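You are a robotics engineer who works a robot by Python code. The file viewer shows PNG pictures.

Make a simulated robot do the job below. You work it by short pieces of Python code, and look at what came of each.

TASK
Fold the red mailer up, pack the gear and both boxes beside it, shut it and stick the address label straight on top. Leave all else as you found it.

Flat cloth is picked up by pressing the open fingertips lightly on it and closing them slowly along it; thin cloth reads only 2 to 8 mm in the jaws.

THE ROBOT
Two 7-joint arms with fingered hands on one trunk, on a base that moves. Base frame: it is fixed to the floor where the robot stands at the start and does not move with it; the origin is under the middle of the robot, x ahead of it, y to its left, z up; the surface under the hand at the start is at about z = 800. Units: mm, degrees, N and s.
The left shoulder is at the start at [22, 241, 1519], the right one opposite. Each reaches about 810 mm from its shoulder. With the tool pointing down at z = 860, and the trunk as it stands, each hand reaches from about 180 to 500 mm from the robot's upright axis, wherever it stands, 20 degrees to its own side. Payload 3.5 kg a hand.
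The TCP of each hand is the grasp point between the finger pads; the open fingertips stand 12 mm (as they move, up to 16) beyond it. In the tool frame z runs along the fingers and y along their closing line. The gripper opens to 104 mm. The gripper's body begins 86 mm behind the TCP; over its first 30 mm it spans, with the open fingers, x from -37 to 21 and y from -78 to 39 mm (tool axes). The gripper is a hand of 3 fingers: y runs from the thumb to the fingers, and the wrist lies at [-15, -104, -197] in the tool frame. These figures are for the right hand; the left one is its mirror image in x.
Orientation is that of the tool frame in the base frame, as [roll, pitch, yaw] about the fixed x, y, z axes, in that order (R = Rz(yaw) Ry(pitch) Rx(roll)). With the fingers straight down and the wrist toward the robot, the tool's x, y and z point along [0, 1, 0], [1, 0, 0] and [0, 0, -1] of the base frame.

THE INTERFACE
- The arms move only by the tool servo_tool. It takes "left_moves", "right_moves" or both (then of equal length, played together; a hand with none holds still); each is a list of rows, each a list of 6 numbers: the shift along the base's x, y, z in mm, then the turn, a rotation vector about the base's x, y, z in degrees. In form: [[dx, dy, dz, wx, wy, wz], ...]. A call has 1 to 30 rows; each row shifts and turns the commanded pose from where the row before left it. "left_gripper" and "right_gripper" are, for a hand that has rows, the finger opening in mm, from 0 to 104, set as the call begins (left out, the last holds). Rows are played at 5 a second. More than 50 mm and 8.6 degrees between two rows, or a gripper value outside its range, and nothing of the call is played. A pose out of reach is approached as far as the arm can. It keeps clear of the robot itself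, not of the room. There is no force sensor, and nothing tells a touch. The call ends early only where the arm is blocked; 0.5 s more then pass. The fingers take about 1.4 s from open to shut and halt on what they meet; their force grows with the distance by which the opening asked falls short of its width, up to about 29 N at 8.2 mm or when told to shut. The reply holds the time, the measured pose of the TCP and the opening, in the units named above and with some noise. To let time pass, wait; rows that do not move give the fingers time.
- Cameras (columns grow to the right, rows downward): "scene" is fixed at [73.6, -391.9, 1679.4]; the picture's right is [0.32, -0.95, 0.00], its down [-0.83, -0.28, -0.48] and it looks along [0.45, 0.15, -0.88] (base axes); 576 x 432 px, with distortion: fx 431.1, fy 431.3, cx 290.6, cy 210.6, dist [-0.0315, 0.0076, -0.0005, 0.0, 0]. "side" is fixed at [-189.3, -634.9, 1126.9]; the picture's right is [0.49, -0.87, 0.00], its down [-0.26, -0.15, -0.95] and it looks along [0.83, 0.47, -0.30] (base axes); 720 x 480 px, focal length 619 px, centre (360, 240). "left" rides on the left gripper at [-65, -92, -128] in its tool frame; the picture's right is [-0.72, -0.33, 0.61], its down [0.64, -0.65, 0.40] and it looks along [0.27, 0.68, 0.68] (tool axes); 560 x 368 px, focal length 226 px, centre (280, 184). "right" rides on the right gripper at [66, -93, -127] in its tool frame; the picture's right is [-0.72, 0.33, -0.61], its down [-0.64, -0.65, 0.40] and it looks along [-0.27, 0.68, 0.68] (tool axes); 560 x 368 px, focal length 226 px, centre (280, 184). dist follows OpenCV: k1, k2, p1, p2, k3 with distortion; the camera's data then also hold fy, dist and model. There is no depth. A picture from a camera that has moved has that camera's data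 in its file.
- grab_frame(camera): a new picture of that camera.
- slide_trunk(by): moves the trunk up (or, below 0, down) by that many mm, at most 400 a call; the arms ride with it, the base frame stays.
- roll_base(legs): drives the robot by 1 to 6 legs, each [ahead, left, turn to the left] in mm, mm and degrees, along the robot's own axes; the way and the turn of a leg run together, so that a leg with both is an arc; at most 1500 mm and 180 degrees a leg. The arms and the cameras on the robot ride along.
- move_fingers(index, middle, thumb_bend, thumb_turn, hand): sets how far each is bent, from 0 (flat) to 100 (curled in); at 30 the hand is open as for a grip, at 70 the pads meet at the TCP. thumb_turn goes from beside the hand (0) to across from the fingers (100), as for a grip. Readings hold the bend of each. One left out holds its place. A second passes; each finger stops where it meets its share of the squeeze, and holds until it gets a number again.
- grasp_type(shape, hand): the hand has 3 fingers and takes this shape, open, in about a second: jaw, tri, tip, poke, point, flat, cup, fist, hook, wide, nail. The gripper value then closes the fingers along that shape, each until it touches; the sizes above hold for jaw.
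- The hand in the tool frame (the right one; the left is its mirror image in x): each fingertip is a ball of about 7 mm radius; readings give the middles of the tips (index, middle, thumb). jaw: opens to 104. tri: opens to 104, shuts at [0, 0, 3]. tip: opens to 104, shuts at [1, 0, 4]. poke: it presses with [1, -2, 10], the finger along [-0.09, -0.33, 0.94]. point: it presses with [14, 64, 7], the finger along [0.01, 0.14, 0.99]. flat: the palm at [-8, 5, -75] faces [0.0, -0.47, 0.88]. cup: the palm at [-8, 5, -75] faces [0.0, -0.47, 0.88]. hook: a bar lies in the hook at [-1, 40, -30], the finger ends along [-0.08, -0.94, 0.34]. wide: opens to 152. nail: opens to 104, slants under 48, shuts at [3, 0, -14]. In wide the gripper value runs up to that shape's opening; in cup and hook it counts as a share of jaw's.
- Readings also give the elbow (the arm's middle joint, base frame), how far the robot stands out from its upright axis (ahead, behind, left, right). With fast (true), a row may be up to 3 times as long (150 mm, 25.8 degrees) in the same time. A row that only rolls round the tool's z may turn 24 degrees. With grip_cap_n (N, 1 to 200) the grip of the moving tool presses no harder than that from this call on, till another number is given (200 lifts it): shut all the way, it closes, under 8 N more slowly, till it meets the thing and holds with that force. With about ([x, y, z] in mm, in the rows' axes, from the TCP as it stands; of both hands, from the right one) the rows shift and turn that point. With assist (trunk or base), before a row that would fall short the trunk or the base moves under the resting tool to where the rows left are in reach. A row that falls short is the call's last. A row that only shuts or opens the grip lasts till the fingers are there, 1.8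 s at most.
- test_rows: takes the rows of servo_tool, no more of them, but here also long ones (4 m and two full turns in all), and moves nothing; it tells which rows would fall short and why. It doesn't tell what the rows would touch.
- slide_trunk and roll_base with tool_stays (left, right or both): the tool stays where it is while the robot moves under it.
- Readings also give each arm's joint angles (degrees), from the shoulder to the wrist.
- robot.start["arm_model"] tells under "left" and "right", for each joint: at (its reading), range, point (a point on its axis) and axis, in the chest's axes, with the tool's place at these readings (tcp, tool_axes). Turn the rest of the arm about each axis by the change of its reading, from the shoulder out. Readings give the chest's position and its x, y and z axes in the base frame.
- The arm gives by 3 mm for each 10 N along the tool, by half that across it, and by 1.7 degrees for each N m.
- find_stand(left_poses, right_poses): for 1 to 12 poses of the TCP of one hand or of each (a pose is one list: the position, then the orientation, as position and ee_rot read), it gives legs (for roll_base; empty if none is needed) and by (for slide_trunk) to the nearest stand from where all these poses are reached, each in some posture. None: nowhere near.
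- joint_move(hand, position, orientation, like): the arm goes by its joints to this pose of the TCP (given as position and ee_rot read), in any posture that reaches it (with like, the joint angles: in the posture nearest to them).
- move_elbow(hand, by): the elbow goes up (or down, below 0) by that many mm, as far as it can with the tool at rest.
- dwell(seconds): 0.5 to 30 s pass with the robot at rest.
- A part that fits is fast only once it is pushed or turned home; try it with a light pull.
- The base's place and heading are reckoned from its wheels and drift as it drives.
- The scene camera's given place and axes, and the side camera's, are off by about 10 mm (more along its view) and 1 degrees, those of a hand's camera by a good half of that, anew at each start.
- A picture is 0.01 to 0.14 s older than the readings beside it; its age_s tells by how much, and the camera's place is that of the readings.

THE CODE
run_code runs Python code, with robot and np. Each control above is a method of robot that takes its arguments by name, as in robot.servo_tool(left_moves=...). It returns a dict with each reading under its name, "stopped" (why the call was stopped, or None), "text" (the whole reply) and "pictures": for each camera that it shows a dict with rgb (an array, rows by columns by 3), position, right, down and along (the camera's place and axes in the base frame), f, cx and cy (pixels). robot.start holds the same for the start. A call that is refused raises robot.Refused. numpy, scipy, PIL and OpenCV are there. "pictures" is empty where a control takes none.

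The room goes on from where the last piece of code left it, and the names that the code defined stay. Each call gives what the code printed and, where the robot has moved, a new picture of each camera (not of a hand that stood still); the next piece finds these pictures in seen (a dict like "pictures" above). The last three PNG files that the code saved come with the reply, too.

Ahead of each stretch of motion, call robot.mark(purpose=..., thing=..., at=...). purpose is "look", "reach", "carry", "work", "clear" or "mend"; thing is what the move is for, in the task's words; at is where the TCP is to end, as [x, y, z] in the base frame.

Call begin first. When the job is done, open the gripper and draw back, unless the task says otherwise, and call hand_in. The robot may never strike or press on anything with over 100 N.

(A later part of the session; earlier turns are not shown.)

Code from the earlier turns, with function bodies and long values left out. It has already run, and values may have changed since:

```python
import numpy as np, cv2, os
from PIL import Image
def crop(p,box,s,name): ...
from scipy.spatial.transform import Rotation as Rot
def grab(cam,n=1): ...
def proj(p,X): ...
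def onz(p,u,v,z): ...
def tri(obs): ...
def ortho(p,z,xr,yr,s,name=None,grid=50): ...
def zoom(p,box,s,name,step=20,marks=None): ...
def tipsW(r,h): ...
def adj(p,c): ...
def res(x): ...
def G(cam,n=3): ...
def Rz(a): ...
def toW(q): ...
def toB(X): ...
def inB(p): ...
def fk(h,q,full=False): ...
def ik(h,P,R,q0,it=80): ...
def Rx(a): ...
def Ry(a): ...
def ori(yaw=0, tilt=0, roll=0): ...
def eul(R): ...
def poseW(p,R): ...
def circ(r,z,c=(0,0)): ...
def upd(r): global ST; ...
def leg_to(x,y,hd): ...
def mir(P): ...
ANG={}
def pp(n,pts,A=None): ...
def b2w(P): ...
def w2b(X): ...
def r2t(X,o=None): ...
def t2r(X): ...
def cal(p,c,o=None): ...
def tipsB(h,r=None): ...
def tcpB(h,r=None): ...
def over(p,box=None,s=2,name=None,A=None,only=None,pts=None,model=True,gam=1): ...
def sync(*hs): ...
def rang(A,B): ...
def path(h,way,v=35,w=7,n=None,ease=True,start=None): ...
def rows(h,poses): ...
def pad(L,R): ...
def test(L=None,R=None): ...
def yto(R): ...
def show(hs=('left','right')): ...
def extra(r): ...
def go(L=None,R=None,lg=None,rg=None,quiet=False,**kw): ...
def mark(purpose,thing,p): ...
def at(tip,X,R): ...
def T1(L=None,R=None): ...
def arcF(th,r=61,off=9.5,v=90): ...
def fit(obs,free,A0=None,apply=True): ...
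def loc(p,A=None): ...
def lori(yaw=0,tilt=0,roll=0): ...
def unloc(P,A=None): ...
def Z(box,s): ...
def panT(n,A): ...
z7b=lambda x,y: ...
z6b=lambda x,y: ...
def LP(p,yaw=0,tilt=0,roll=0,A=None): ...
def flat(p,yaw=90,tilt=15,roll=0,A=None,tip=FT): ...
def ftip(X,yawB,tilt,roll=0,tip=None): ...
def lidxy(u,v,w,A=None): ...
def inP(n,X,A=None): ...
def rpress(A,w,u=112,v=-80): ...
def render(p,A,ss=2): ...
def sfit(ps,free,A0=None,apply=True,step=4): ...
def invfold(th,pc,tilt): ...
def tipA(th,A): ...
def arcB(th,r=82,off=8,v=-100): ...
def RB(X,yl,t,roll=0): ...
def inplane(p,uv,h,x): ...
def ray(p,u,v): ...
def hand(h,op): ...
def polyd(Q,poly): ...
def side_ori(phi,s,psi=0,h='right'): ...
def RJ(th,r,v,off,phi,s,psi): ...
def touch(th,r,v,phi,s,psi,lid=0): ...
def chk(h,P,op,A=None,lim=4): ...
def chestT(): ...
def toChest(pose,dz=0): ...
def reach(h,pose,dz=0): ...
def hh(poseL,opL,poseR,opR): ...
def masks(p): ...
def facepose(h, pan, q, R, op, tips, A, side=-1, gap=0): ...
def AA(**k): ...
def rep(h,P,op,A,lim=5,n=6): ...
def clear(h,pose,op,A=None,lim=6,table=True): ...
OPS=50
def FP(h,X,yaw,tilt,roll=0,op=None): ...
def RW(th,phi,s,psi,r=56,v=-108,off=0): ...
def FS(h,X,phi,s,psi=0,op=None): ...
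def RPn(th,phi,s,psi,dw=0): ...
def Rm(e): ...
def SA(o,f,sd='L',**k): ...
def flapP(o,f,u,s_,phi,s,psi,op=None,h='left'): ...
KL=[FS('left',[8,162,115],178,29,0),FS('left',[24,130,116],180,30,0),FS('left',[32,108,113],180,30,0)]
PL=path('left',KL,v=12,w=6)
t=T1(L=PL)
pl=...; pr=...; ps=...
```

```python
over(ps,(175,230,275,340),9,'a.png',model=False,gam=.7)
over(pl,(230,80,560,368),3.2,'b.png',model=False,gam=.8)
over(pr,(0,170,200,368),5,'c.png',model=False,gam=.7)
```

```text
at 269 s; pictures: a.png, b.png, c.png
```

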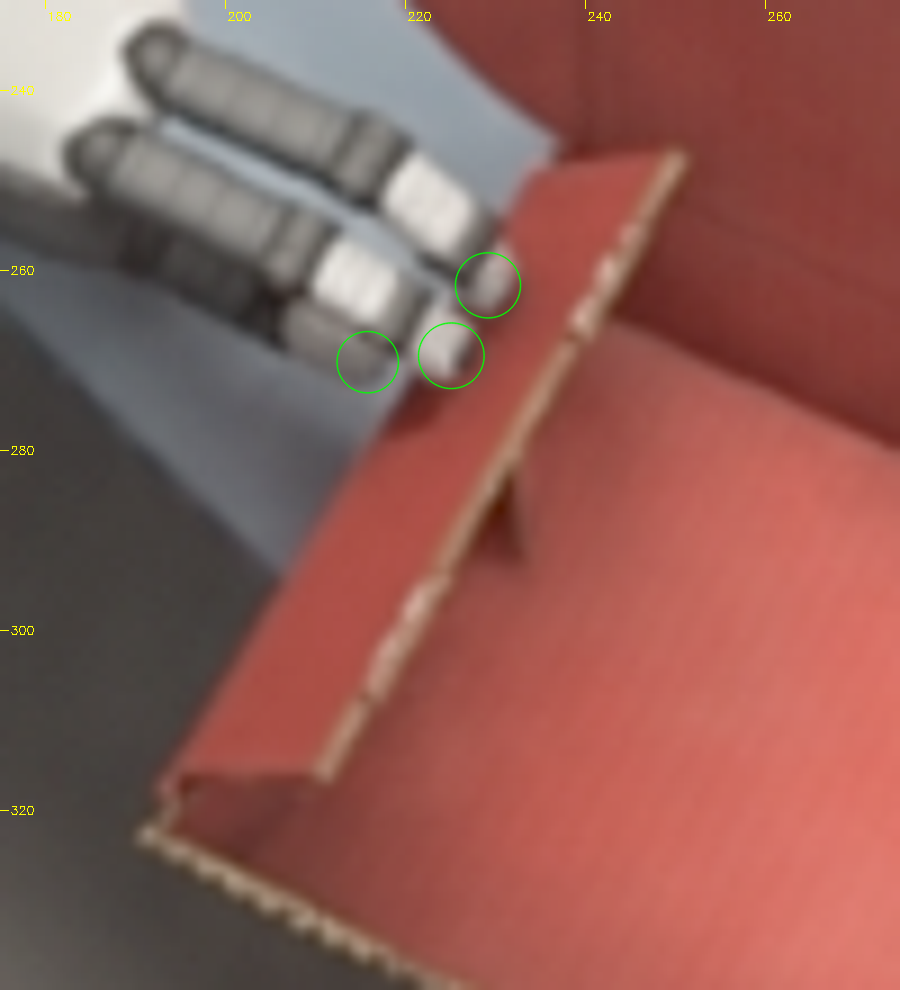

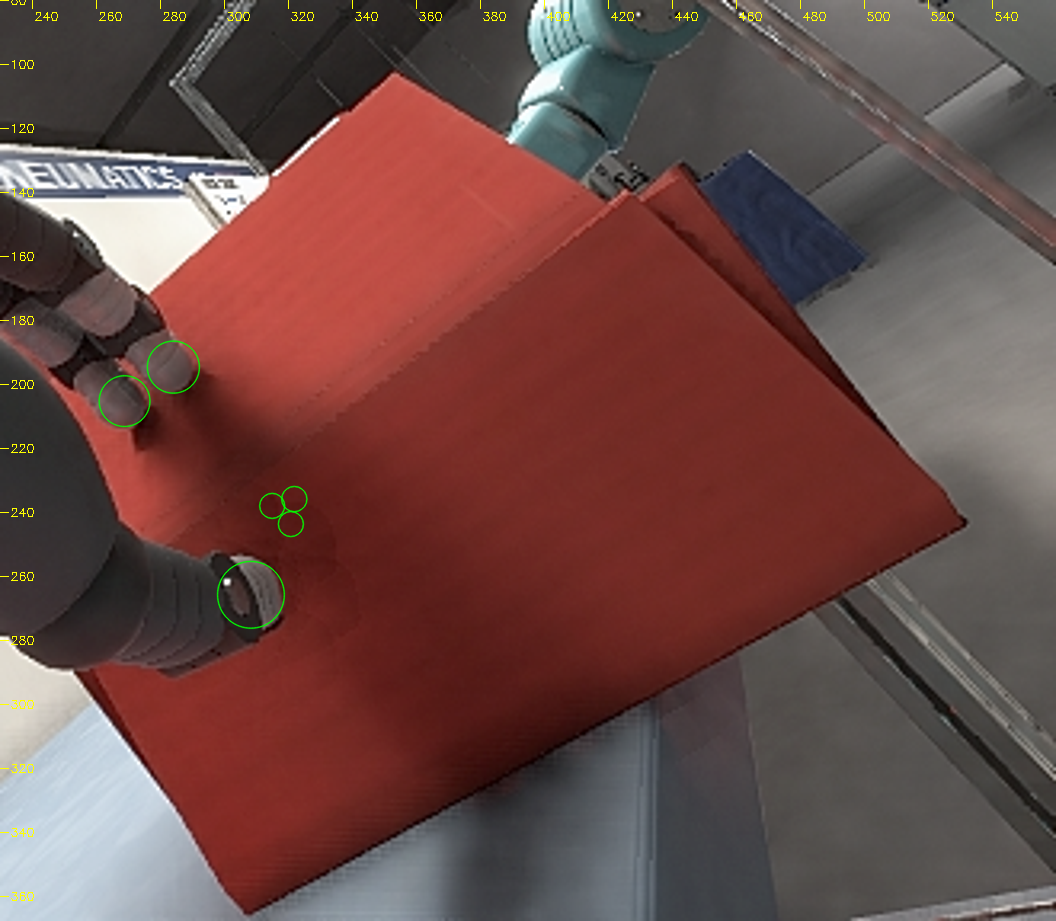

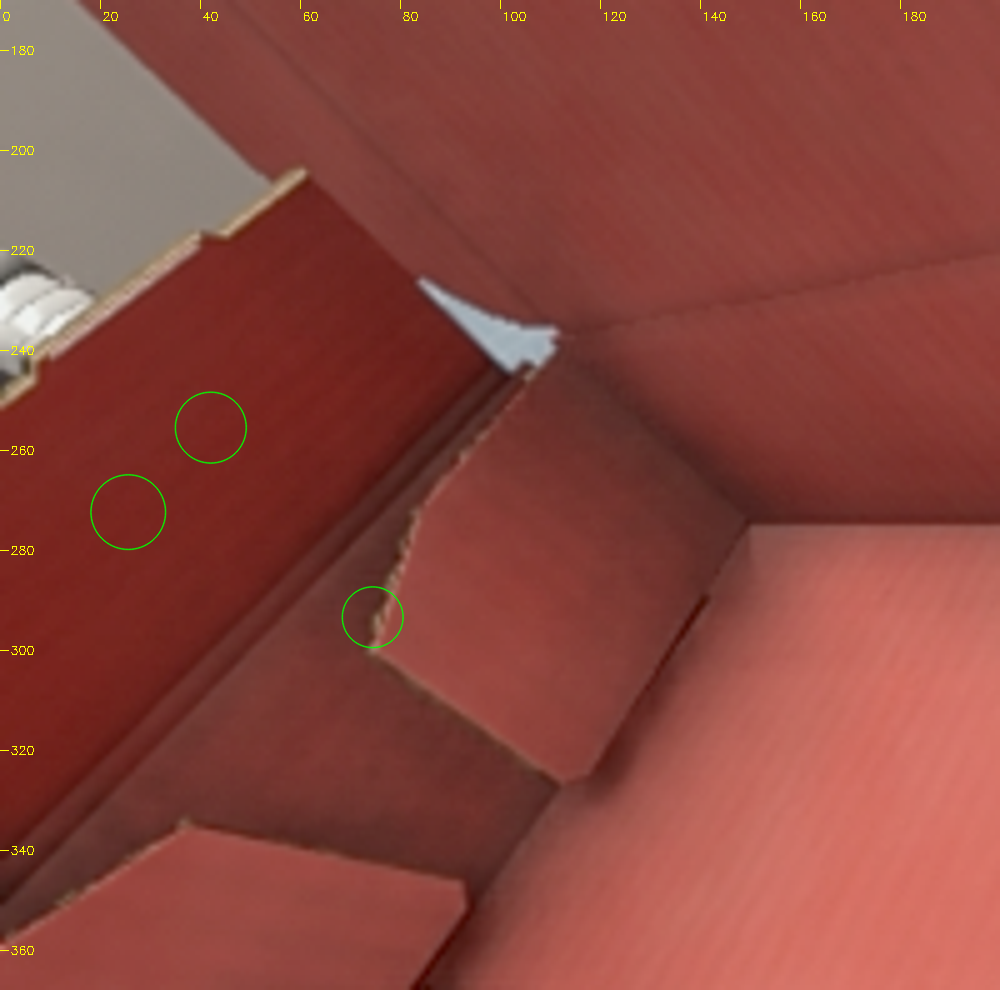

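```python
obs=[(ps,'iL',(73.5,281.5),(250.5,247.3)),(ps,'iL',(-73.5,281.5),(210.5,316.5)),(ps,'oL',(-81,203),(193.5,318)),
(pl,'iL',(-73.5,281.5,-.5),(353.5,102.5)),(pl,'oL',(-81,203,-.5),(426,140)),(pl,'oL',(-81,126.5,-.5),(532,243)),(pl,'oL',(81,126.5,-.5),(307.5,365.5)),
(pr,'iL',(73.5,281.5,.5),(61,204.5)),(pr,'oL',(81,203),(105.5,243.5)),(pr,'base',(80,123,1.5),(149.5,274.5)),
(pr,'eBL',(136.5,198.5),(74.5,300)),(pr,'eBL',(87,198.5),(113,327)),(pr,'eFL',(-136.5,198.5),(37,334.5)),(pr,'eFL',(-87,198.5),(92.5,346.5))]
fit(obs,['du','dv','yaw','oL','sL','iL','eBL','eFL'])
print(clear('left',tcpB('left'),OPS,lim=15))
```

```text
{'du': (-79.4, 0.6), 'dv': (37.3, 0.5), 'yaw': (6.6, 0.4), 'oL': (94.5, 0.9), 'sL': (-19.1, 13.1), 'iL': (52.5, 12.8), 'eBL': (114.0, 0.6), 'eFL': (105.4, 0.9)} res [0.7 0.6 0.5 0.6 3.  2.3 4.5 1.6 2.2 1.9 1.4 0.5 2.5 0.3]
{'iT-iL': -0.7, 'mT-iL': -0.5, 'i-iL': 5.8, 'm-iL': 5.9, 'tT-oL': 11.7}
at 269 s; pictures: none, as the robot has not moved
```

```python
ANG.update(sL=10,iL=23.5,oL=94,yaw=6.9)
KL=[FP('left',[28,85,109],-90,43),FP('left',[26,73,88],-90,23),FP('left',[24,70.5,68],-90,15),FP('left',[22,68.5,50],-90,4)]
for P,(o,f) in zip(KL,[(92,150),(91,180),(91,200),(91,216)]): rep('left',P,OPS,SA(o,f),lim=10)
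PL=path('left',KL,v=9,w=6); t=T1(L=PL); print(len(PL),t)
if 'every row' in t:
    mark('work','red mailer: roll the left inner wall over',PL[-1][0]); go(L=PL); show(['right'])
    ANG.update(oL=90,sL=63,iL=63)
    ps=G('scene',2); pr=G('right',2); pl=G('left',2)
    over(ps,(150,200,330,380),5.5,'a.png',gam=.7); Image.fromarray(np.vstack([over(pl,None,1.7,gam=.6),over(pr,None,1.7,gam=.6)])).save('c.png')
    print(unloc(tipsB('left')))
```

```text
[ 26. 111.  90.] reach 459 {'iT-iL': -3.4, 'mT-iL': -3.4, 'tT-oL': 0.6, 'm-iL': 3.1, 'i-iL': 3.1, 't-oL': 5.2} 
   [ 24. 104.  79.] reach 412 {'iT-iL': -2.1, 'mT-iL': -2.1, 'tT-oL': -0.6, 't-oL': 2.5, 'i-iL': 4.6, 'm-iL': 4.6} 
   [ 22. 102.  63.] reach 404 {'mT-iL': -3.5, 'iT-iL': -3.5, 'tT-oL': -0.5, 't-oL': 1.9, 'i-iL': 3.0, 'm-iL': 3.0} 
   [ 20. 101.  52.] reach 393 {'iT-iL': -2.7, 'mT-iL': -2.7, 'tT-oL': -0.7, 't-oL': 0.6, 'm-iL': 3.7, 'i-iL': 3.7} 
12 every row is in reach
left tcp [-69.81 137.8   51.7 ] ytr [-82.8   4.    0. ] err [ 2.3  -1.77  0.18] 0.3 open 48.3 q [63.0, 53.4, -98.8, 106.0, -88.8, 29.0, 135.2]
   tips [[-71.6, 105.7, 49.5], [-54.3, 107.8, 49.6], [-74.3, 168.6, 45.9]] tool [[-5.8, 31.4, 4.4], [11.6, 31.5, 4.3], [-0.6, -31.4, 3.6]] [52.0, 51.0, 52.0, 100.0]
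chest [-398.37   -9.42  484.5 ] pitch 4.0 t 272.2
right tcp [ 23.37 -65.49  59.5 ] ytr [ 4.34 -1.6  71.37] err [-0.43 -0.35  2.91] 0.59 open 0.2 q [9.9, 18.8, -22.6, 78.3, 100.8, -37.3, -10.6]
   tips [[25.9, -60.3, 64.6], [26.0, -65.8, 50.6], [14.2, -63.8, 60.4]] tool [[6.5, 2.8, 3.1], [-8.5, 2.8, 2.3], [1.4, -9.0, 2.0]] [69.0, 71.0, 68.0, 100.0]
chest [-398.37   -9.42  484.5 ] pitch 4.0 t 272.2
[[ 15.93  66.99  49.5 ]
 [ 33.33  66.99  49.61]
 [ 20.81 129.72  45.92]]
at 272 s; pictures: scene, left, side, a.png, c.png
```

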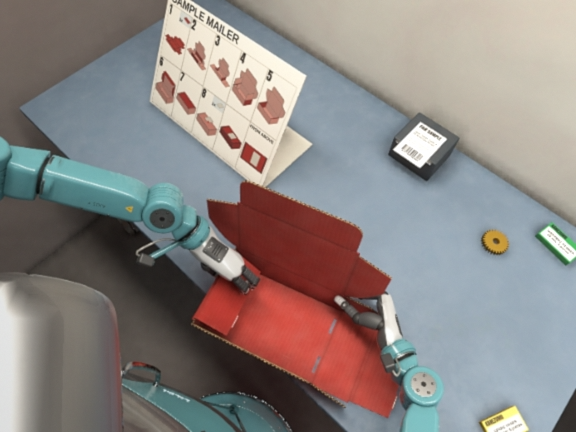

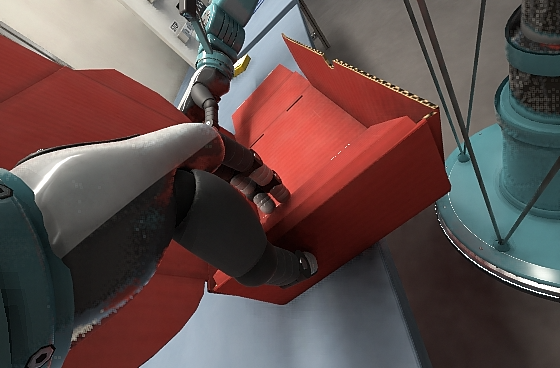

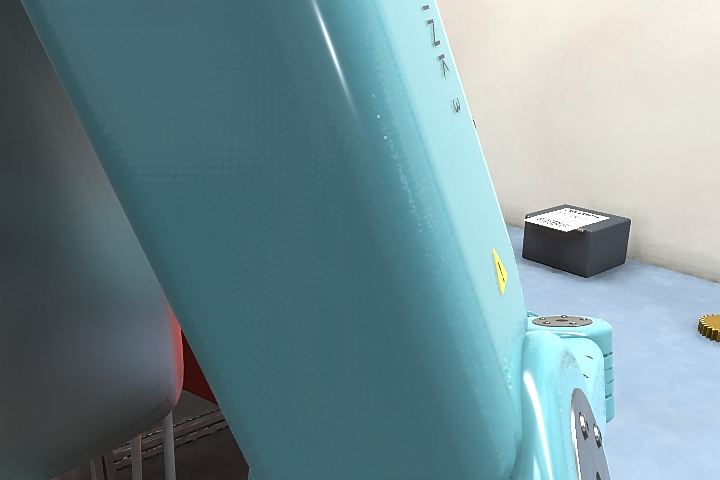

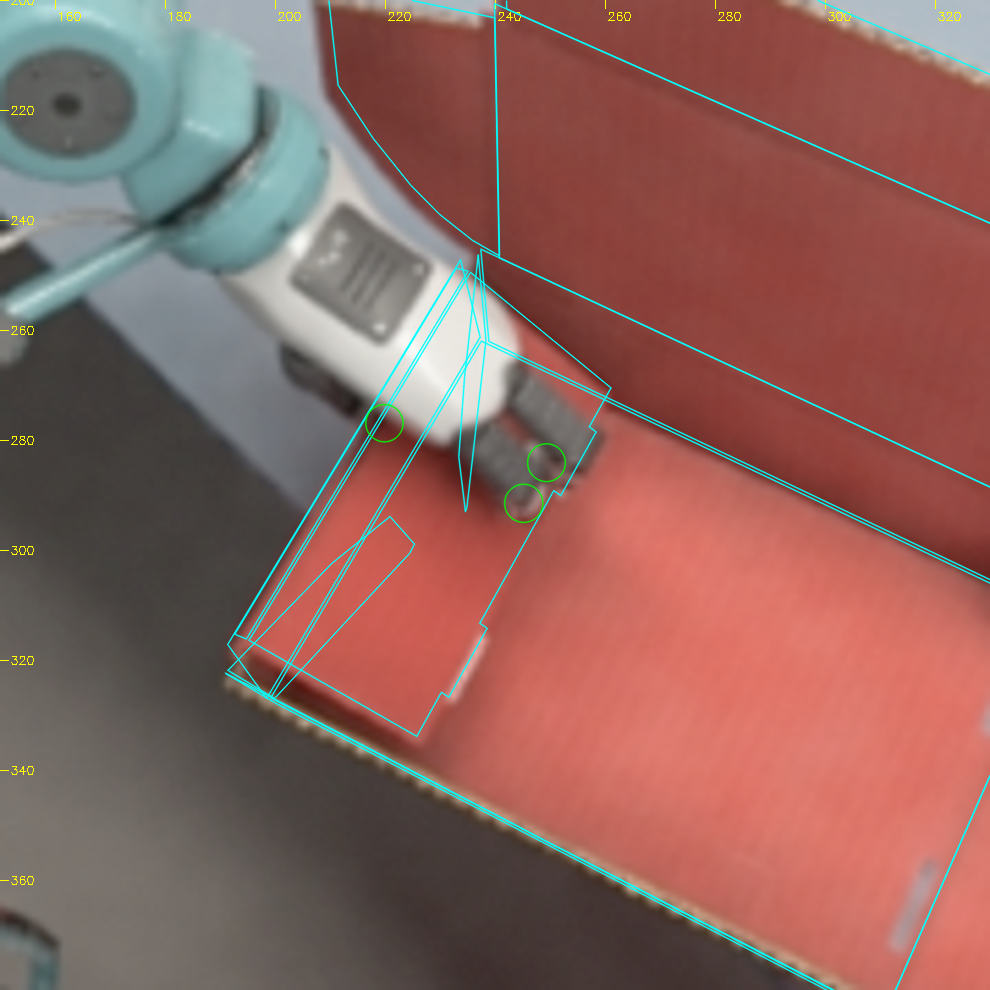

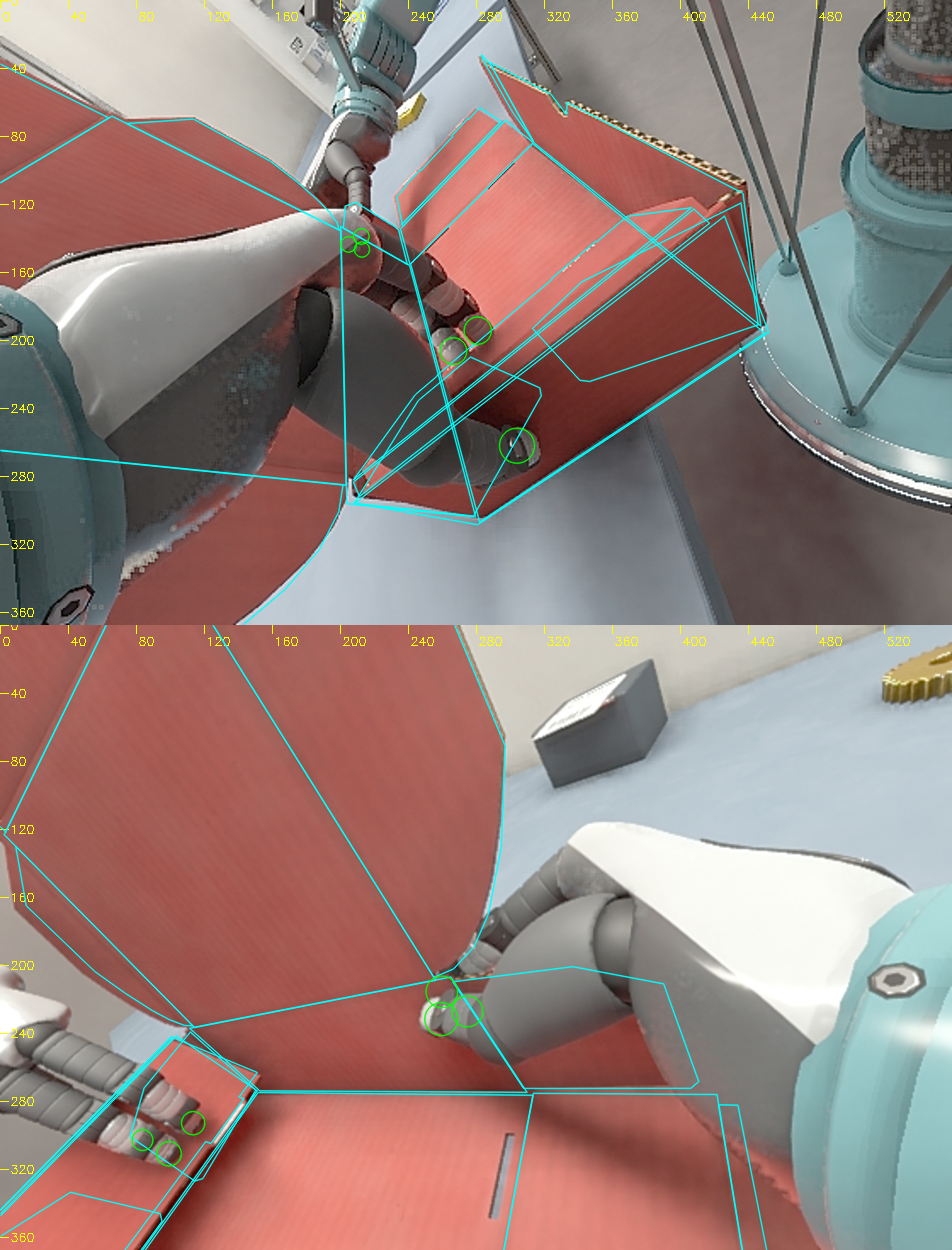

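```python
ANG.update(yaw=7.3)
PL=[LP([21,112,47],-90,3),LP([21,122,44],-90,2),LP([21,125.5,42],-90,1),LP([21,125.5,42],-90,1)]
t=T1(L=PL); print(t)
if 'every row' in t:
    mark('work','red mailer: press the left inner wall out against the ears',PL[-1][0]); r=go(L=PL,lg=0,grip_cap_n=200); print(r['text'][:300]); show(['right'])
    ANG.update(oL=90,sL=90,iL=90,eBL=90,eFL=90)
    ps=G('scene',2); pr=G('right',3); pl=G('left',2)
    over(ps,(150,200,330,380),5.5,'a.png',gam=.7); over(pl,None,1.8,'b.png',gam=.6); over(pr,(0,170,260,368),4,'c.png',model=False,gam=.7)
    print(unloc(tipsB('left')))
```

```text
every row is in reach
left tcp [-69.5  162.32  44.8 ] ytr [-82.8   0.8   0.2] err [ 4.99 -2.1   2.8 ] 0.3 open 26.3 q [63.1, 54.7, -99.3, 105.1, -89.7, 30.8, 134.7]
   tips [[-73.5, 142.5, 42.8], [-55.7, 143.3, 42.4], [-70.5, 175.0, 43.0]] tool [[-6.5, 19.1, 2.2], [11.3, 20.6, 2.7], [0.6, -12.7, 1.6]] [62.0, 61.0, 62.0, 100.0]
chest [-398.13   -9.57  484.6 ] pitch 4.0 t 273.6
clock: 273.6
left_position: [310.6, -161.7, 845.8]
left_ee_rot: [179.2, -0.2, -6.0]
left_opening: 26.3
left_shape: jaw
left_bend: [62.0, 61.0, 62.0, 100.0]
left_fingertips: [[-6.5, 19.1, 2.2], [11.3, 20.6, 2.7], [0.6, -12.7, 1.6]]
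left_joint angles: [63.1, 54.7, -99.3, 105.1, -89.7, 30.8, 134.7]
lef
right tcp [ 22.2  -62.69  60.2 ] ytr [ 4.42 -1.69 71.47] err [-1.6   2.46  3.61] 0.59 open 0.2 q [9.9, 18.7, -22.8, 78.3, 100.7, -37.1, -10.5]
   tips [[24.8, -57.5, 65.3], [24.8, -63.0, 51.3], [13.1, -61.0, 61.2]] tool [[6.5, 2.8, 3.1], [-8.5, 2.8, 2.3], [1.4, -9.0, 2.0]] [70.0, 71.0, 68.0, 100.0]
chest [-398.13   -9.57  484.6 ] pitch 4.0 t 273.6
[[ 19.15 103.66  42.84]
 [ 36.95 102.12  42.43]
 [ 26.31 135.45  43.02]]
at 274 s; pictures: scene, left, side, a.png, b.png, c.png
```

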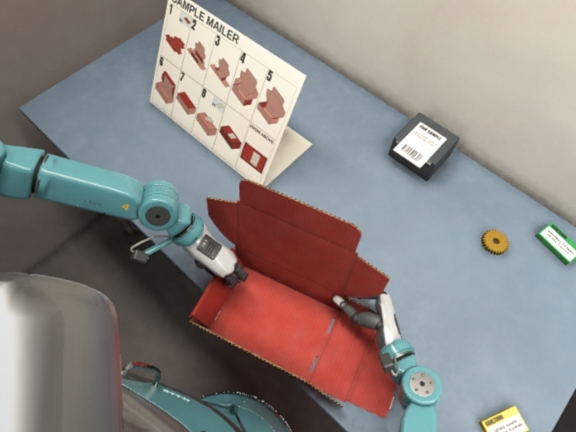

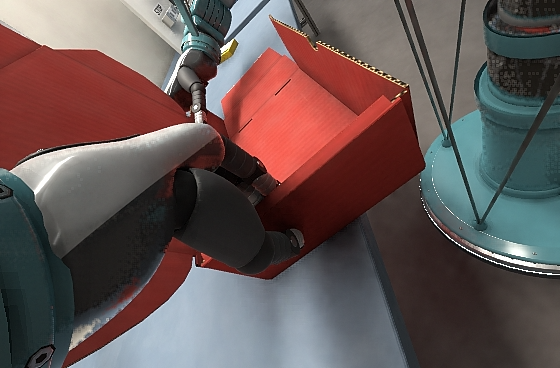

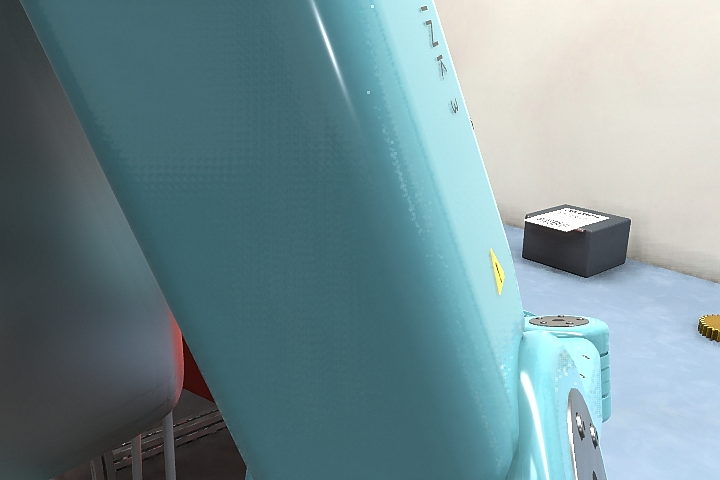

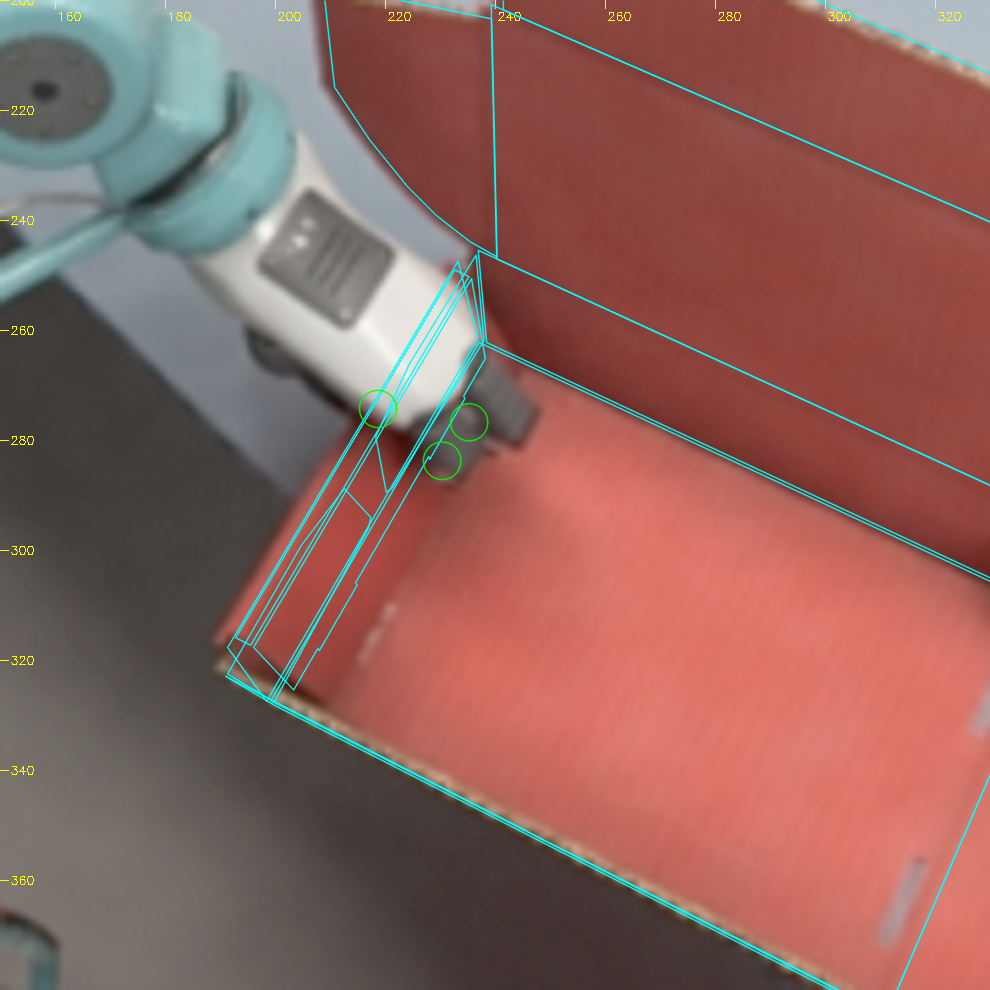

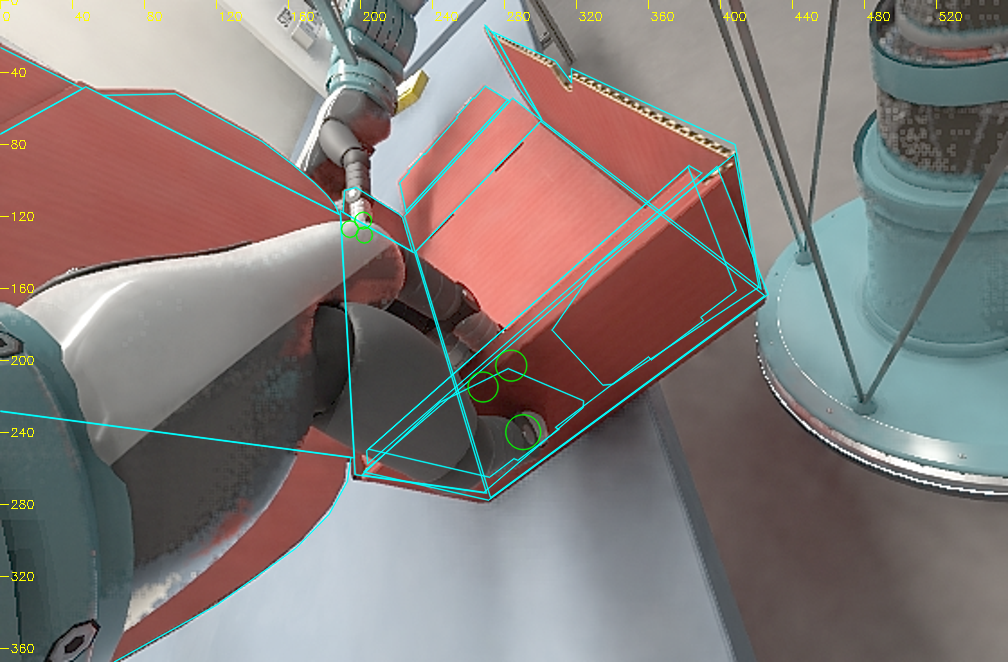

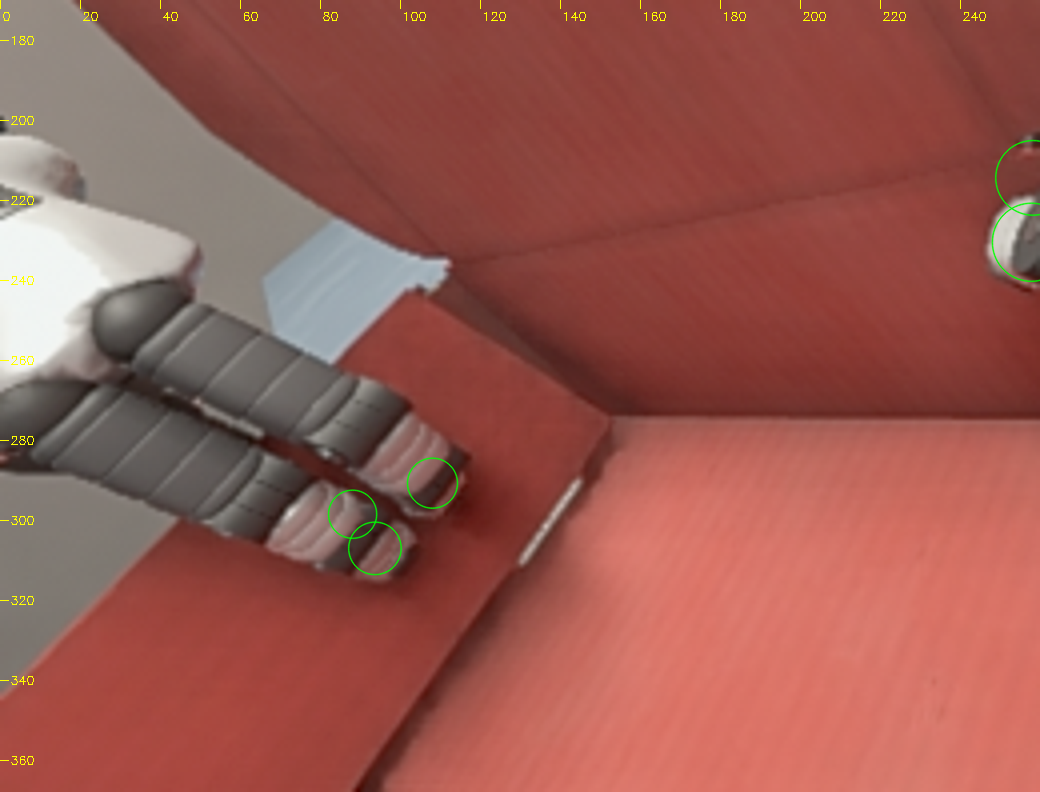

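```python
upd(robot.dwell(seconds=.5)); show()
ps=G('scene',3); pr=G('right',3); pl=G('left',3); pd=G('side',1)
over(ps,(170,230,270,345),9,'a.png',model=False,gam=.7); over(pl,(150,40,470,300),3.4,'b.png',model=False,gam=.6); over(pr,(0,200,200,368),5.4,'c.png',model=False,gam=.6)
```

```text
left tcp [-71.43 163.1   42.8 ] ytr [-82.9   0.8   0. ] err [ 3.06 -1.32  0.8 ] 0.28 open 20.3 q [63.1, 54.8, -99.4, 105.1, -89.8, 30.9, 134.8]
   tips [[-74.0, 146.2, 38.9], [-57.8, 147.1, 40.2], [-73.0, 173.7, 41.9]] tool [[-4.6, 16.4, 4.1], [11.6, 17.5, 2.8], [-0.3, -10.7, 0.8]] [63.0, 63.0, 63.0, 100.0]
right tcp [ 22.1  -62.71  60.2 ] ytr [ 4.42 -1.69 71.47] err [-1.7   2.44  3.61] 0.59 open 0.2 q [9.8, 18.7, -22.8, 78.3, 100.7, -37.1, -10.6]
   tips [[24.7, -57.5, 65.3], [24.7, -63.0, 51.3], [13.0, -61.1, 61.2]] tool [[6.5, 2.8, 3.1], [-8.5, 2.8, 2.3], [1.4, -9.0, 2.0]] [70.0, 71.0, 68.0, 100.0]
chest [-398.28   -9.4   484.6 ] pitch 4.0 t 274.7
at 275 s; pictures: scene, side, a.png, b.png, c.png
```

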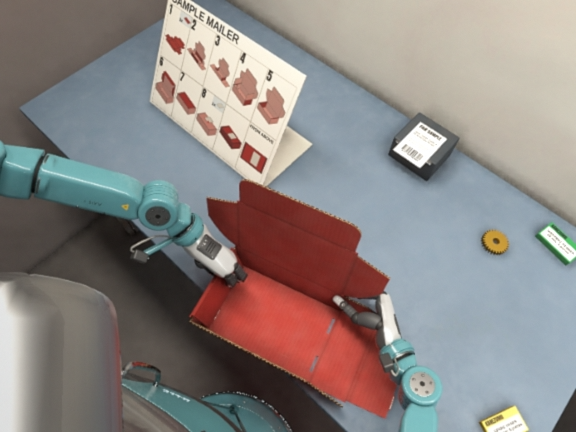

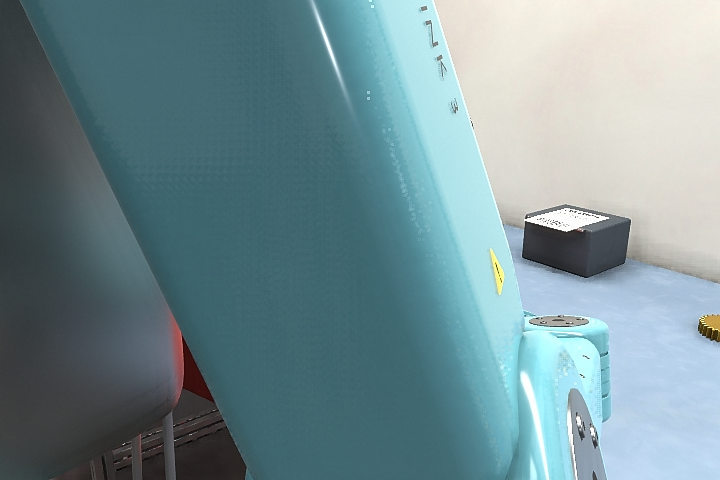

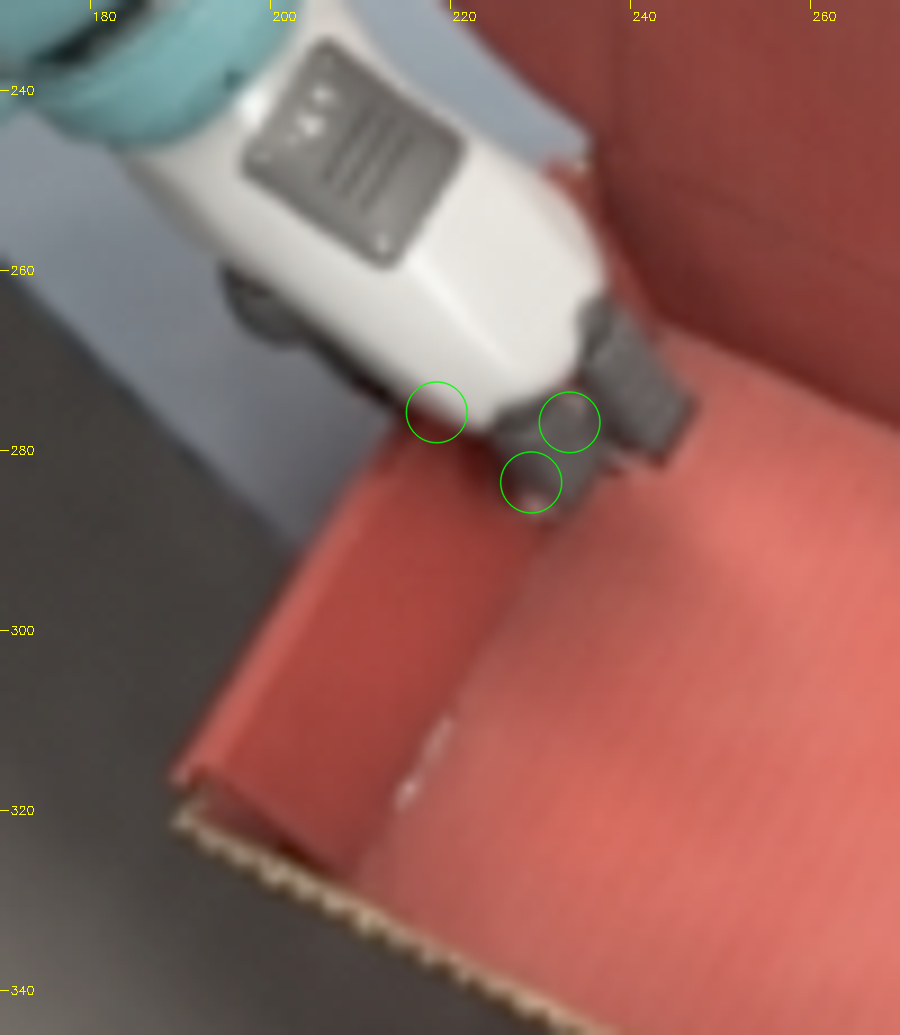

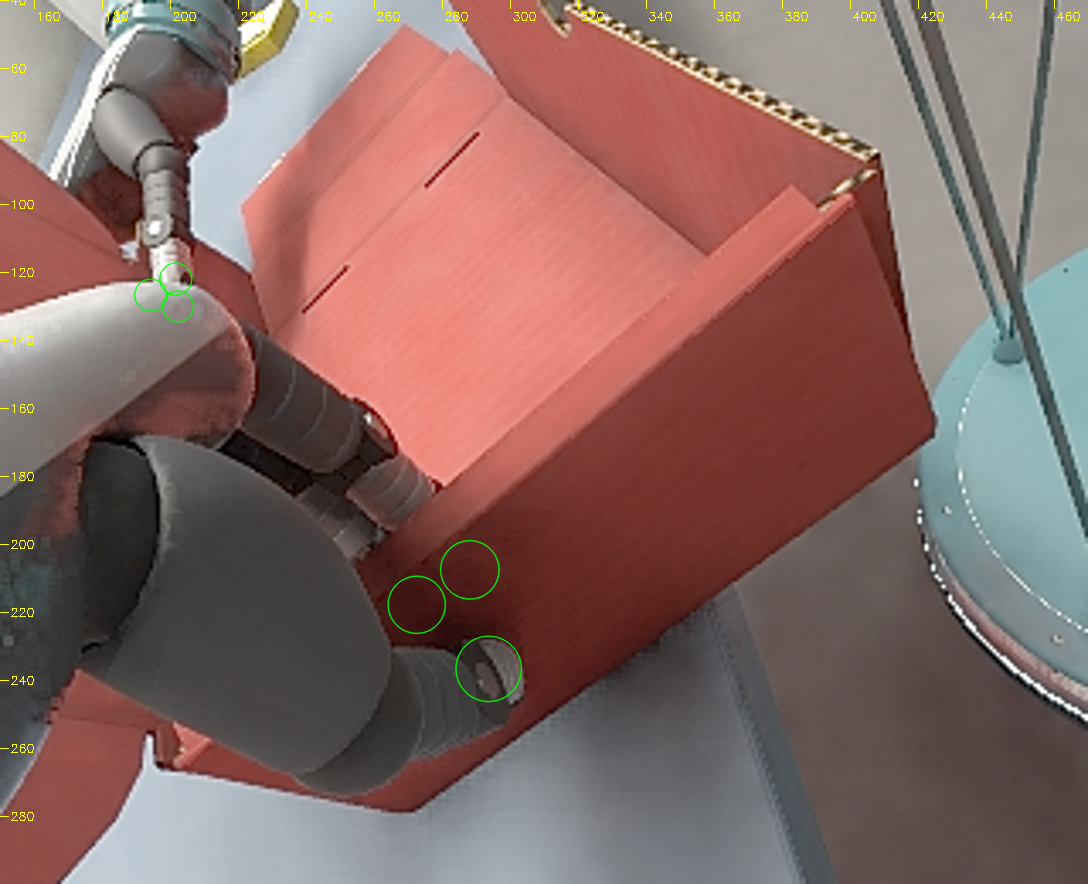

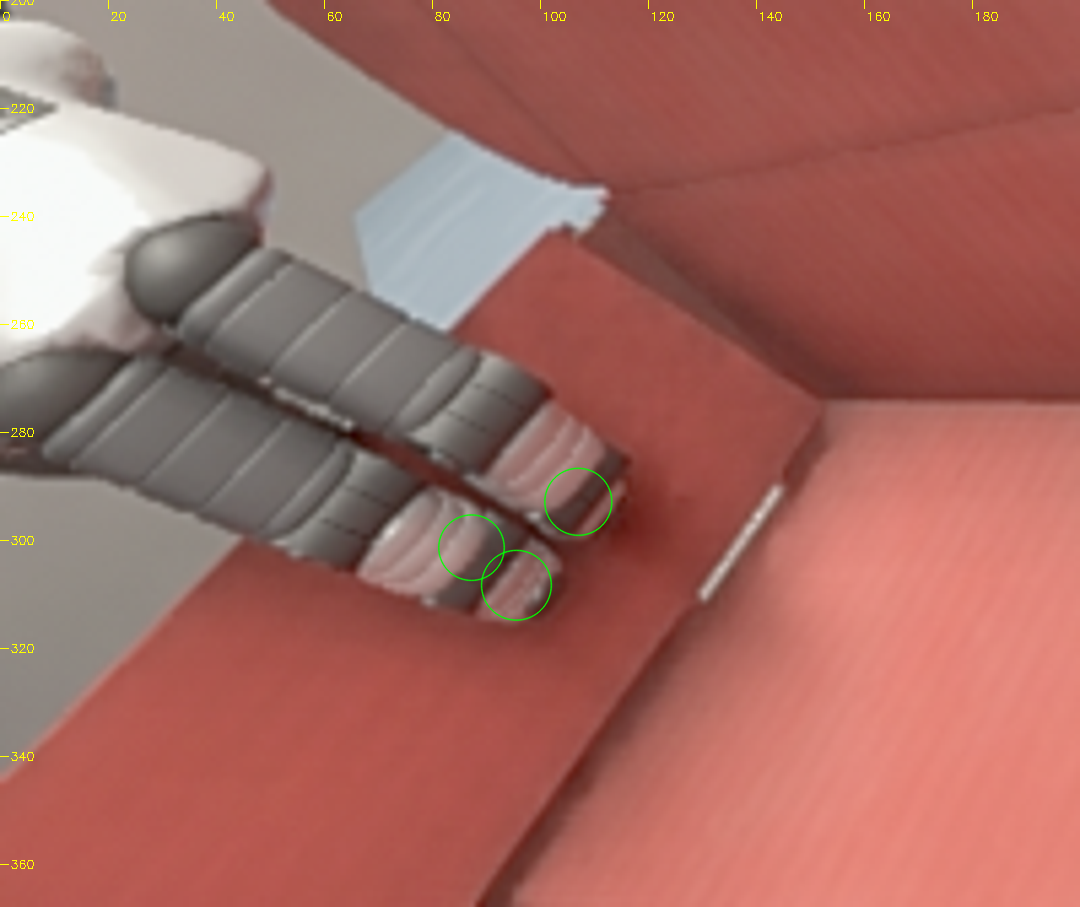

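```python
ANG.update(oL=88,sL=100,iL=65)
obs=[(ps,'iL',(-56,285),(213.8,319.5)),(ps,'iL',(-28,285),(220,310)),(ps,'iL',(-73.5,281.5),(208.5,327.5)),(ps,'oL',(-81,203),(189.7,316.5)),(ps,'F',(-155,123.5),(189.7,321.3)),
(pl,'oL',(-81,203,-.5),(400.5,98)),(pl,'oL',(-81,126.5,-.5),(425,167.5)),(pl,'oL',(81,126.5,-.5),(272.5,278.5)),(pl,'iL',(-73.5,281.5,-.5),(383,94.5)),(pl,'F',(-155,123.5),(408,86)),
(pr,'iL',(56,285),(144,290)),(pr,'iL',(28,285),(130,310.5)),(pr,'iL',(73.5,281.5),(152,275)),(pr,'iL',(77,209,-.5),(103.5,242.5))]
A=fit(obs,['du','dv','yaw','oL','sL','iL','F'],apply=False)
for n,q in [('oL',(0,203)),('sL',(0,209)),('iL',(0,281.5)),('iL',(0,285))]: print(n,unloc(pp(n,[q],A)[0],A).round(1))
print(unloc(tipsB('left'),A).round(1))
X,e=tri([(ps,213.8,319.5),(pl,383,94.5)]); 
for uv in [(144,290),(130,310.5)]: print([unloc(w2b(onz(pr,*uv,801+z)),A).round(1) for z in (2,3,5)])
```

```text
{'du': (-80.3, 0.6), 'dv': (38.7, 0.4), 'yaw': (6.2, 0.2), 'oL': (89.4, 0.4), 'sL': (46.4, 8.8), 'iL': (112.1, 8.1), 'F': (84.2, 0.3)} res [ 4.   4.4  3.6  0.7  0.7  0.5  3.   2.5 45.2  0.6  3.5  1.5  2.9  4.2]
oL [  0.  128.4  77.5]
sL [ -0.  123.8  82.4]
iL [-0.  94.9 14.9]
iL [-0.  93.6 11.6]
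[[ 17.9 106.2  38.9]
 [ 34.1 105.3  40.2]
 [ 21.8 133.4  41.9]]
[array([ 55.9, 113. ,   2. ]), array([ 55.5, 110.9,   3. ]), array([ 54.8, 106.6,   5. ])]
[array([ 30.8, 111.6,   2. ]), array([ 30.5, 109.5,   3. ]), array([ 30.1, 105.3,   5. ])]
at 275 s; pictures: none, as the robot has not moved
```

```python
obs[8]=(pl,'sL',(-77,209.5,-.5),(383,94.5))
A=fit(obs,['du','dv','yaw','oL','sL','iL','F'],apply=False)
for n,q in [('oL',(0,203)),('sL',(0,209)),('iL',(0,281.5)),('iL',(0,285))]: print(n,unloc(pp(n,[q],A)[0],A).round(1))
print(unloc(tipsB('left'),A).round(1))
for o in obs: print(o[1],o[2],(proj(o[0],b2w(pp(o[1],[o[2]],A)))[0]-o[3]).round(1))
over(ps,(170,230,270,345),9,'a.png',A=A,gam=.7); over(pl,(300,60,440,200),7,'b.png',A=A,gam=.6); over(pr,(0,200,200,368),5.4,'c.png',A=A,gam=.6)
```

```text
{'du': (-79.7, 0.6), 'dv': (38.9, 0.5), 'yaw': (6.4, 0.3), 'oL': (89.2, 0.4), 'sL': (82.7, 4.1), 'iL': (85.9, 4.0), 'F': (84.1, 0.3)} res [0.6 2.  0.7 0.7 0.7 0.3 2.7 2.5 0.1 0.9 2.  2.1 0.8 1.2]
oL [  0.  128.6  77.5]
sL [  0.  121.8  79.3]
iL [  0.  105.3   7.7]
iL [  0.  104.6   4.3]
[[ 17.7 106.   38.9]
 [ 33.9 105.1  40.2]
 [ 21.7 133.2  41.9]]
iL (-56, 285) [-0.5  0.4]
iL (-28, 285) [ 0.3 -2. ]
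iL (-73.5, 281.5) [-0.2 -0.6]
oL (-81, 203) [ 0.4 -0.6]
F (-155, 123.5) [ 0.6 -0.3]
oL (-81, 203, -0.5) [ 0.2 -0.3]
oL (-81, 126.5, -0.5) [ 2.6 -0.3]
oL (81, 126.5, -0.5) [-2.5  0.6]
sL (-77, 209.5, -0.5) [ 0.1 -0. ]
F (-155, 123.5) [-0.3 -0.9]
iL (56, 285) [ 1.9 -0.7]
iL (28, 285) [-0.5  2. ]
iL (73.5, 281.5) [ 0.8 -0.1]
iL (77, 209, -0.5) [-0.2 -1.1]
at 275 s; pictures: a.png, b.png, c.png
```

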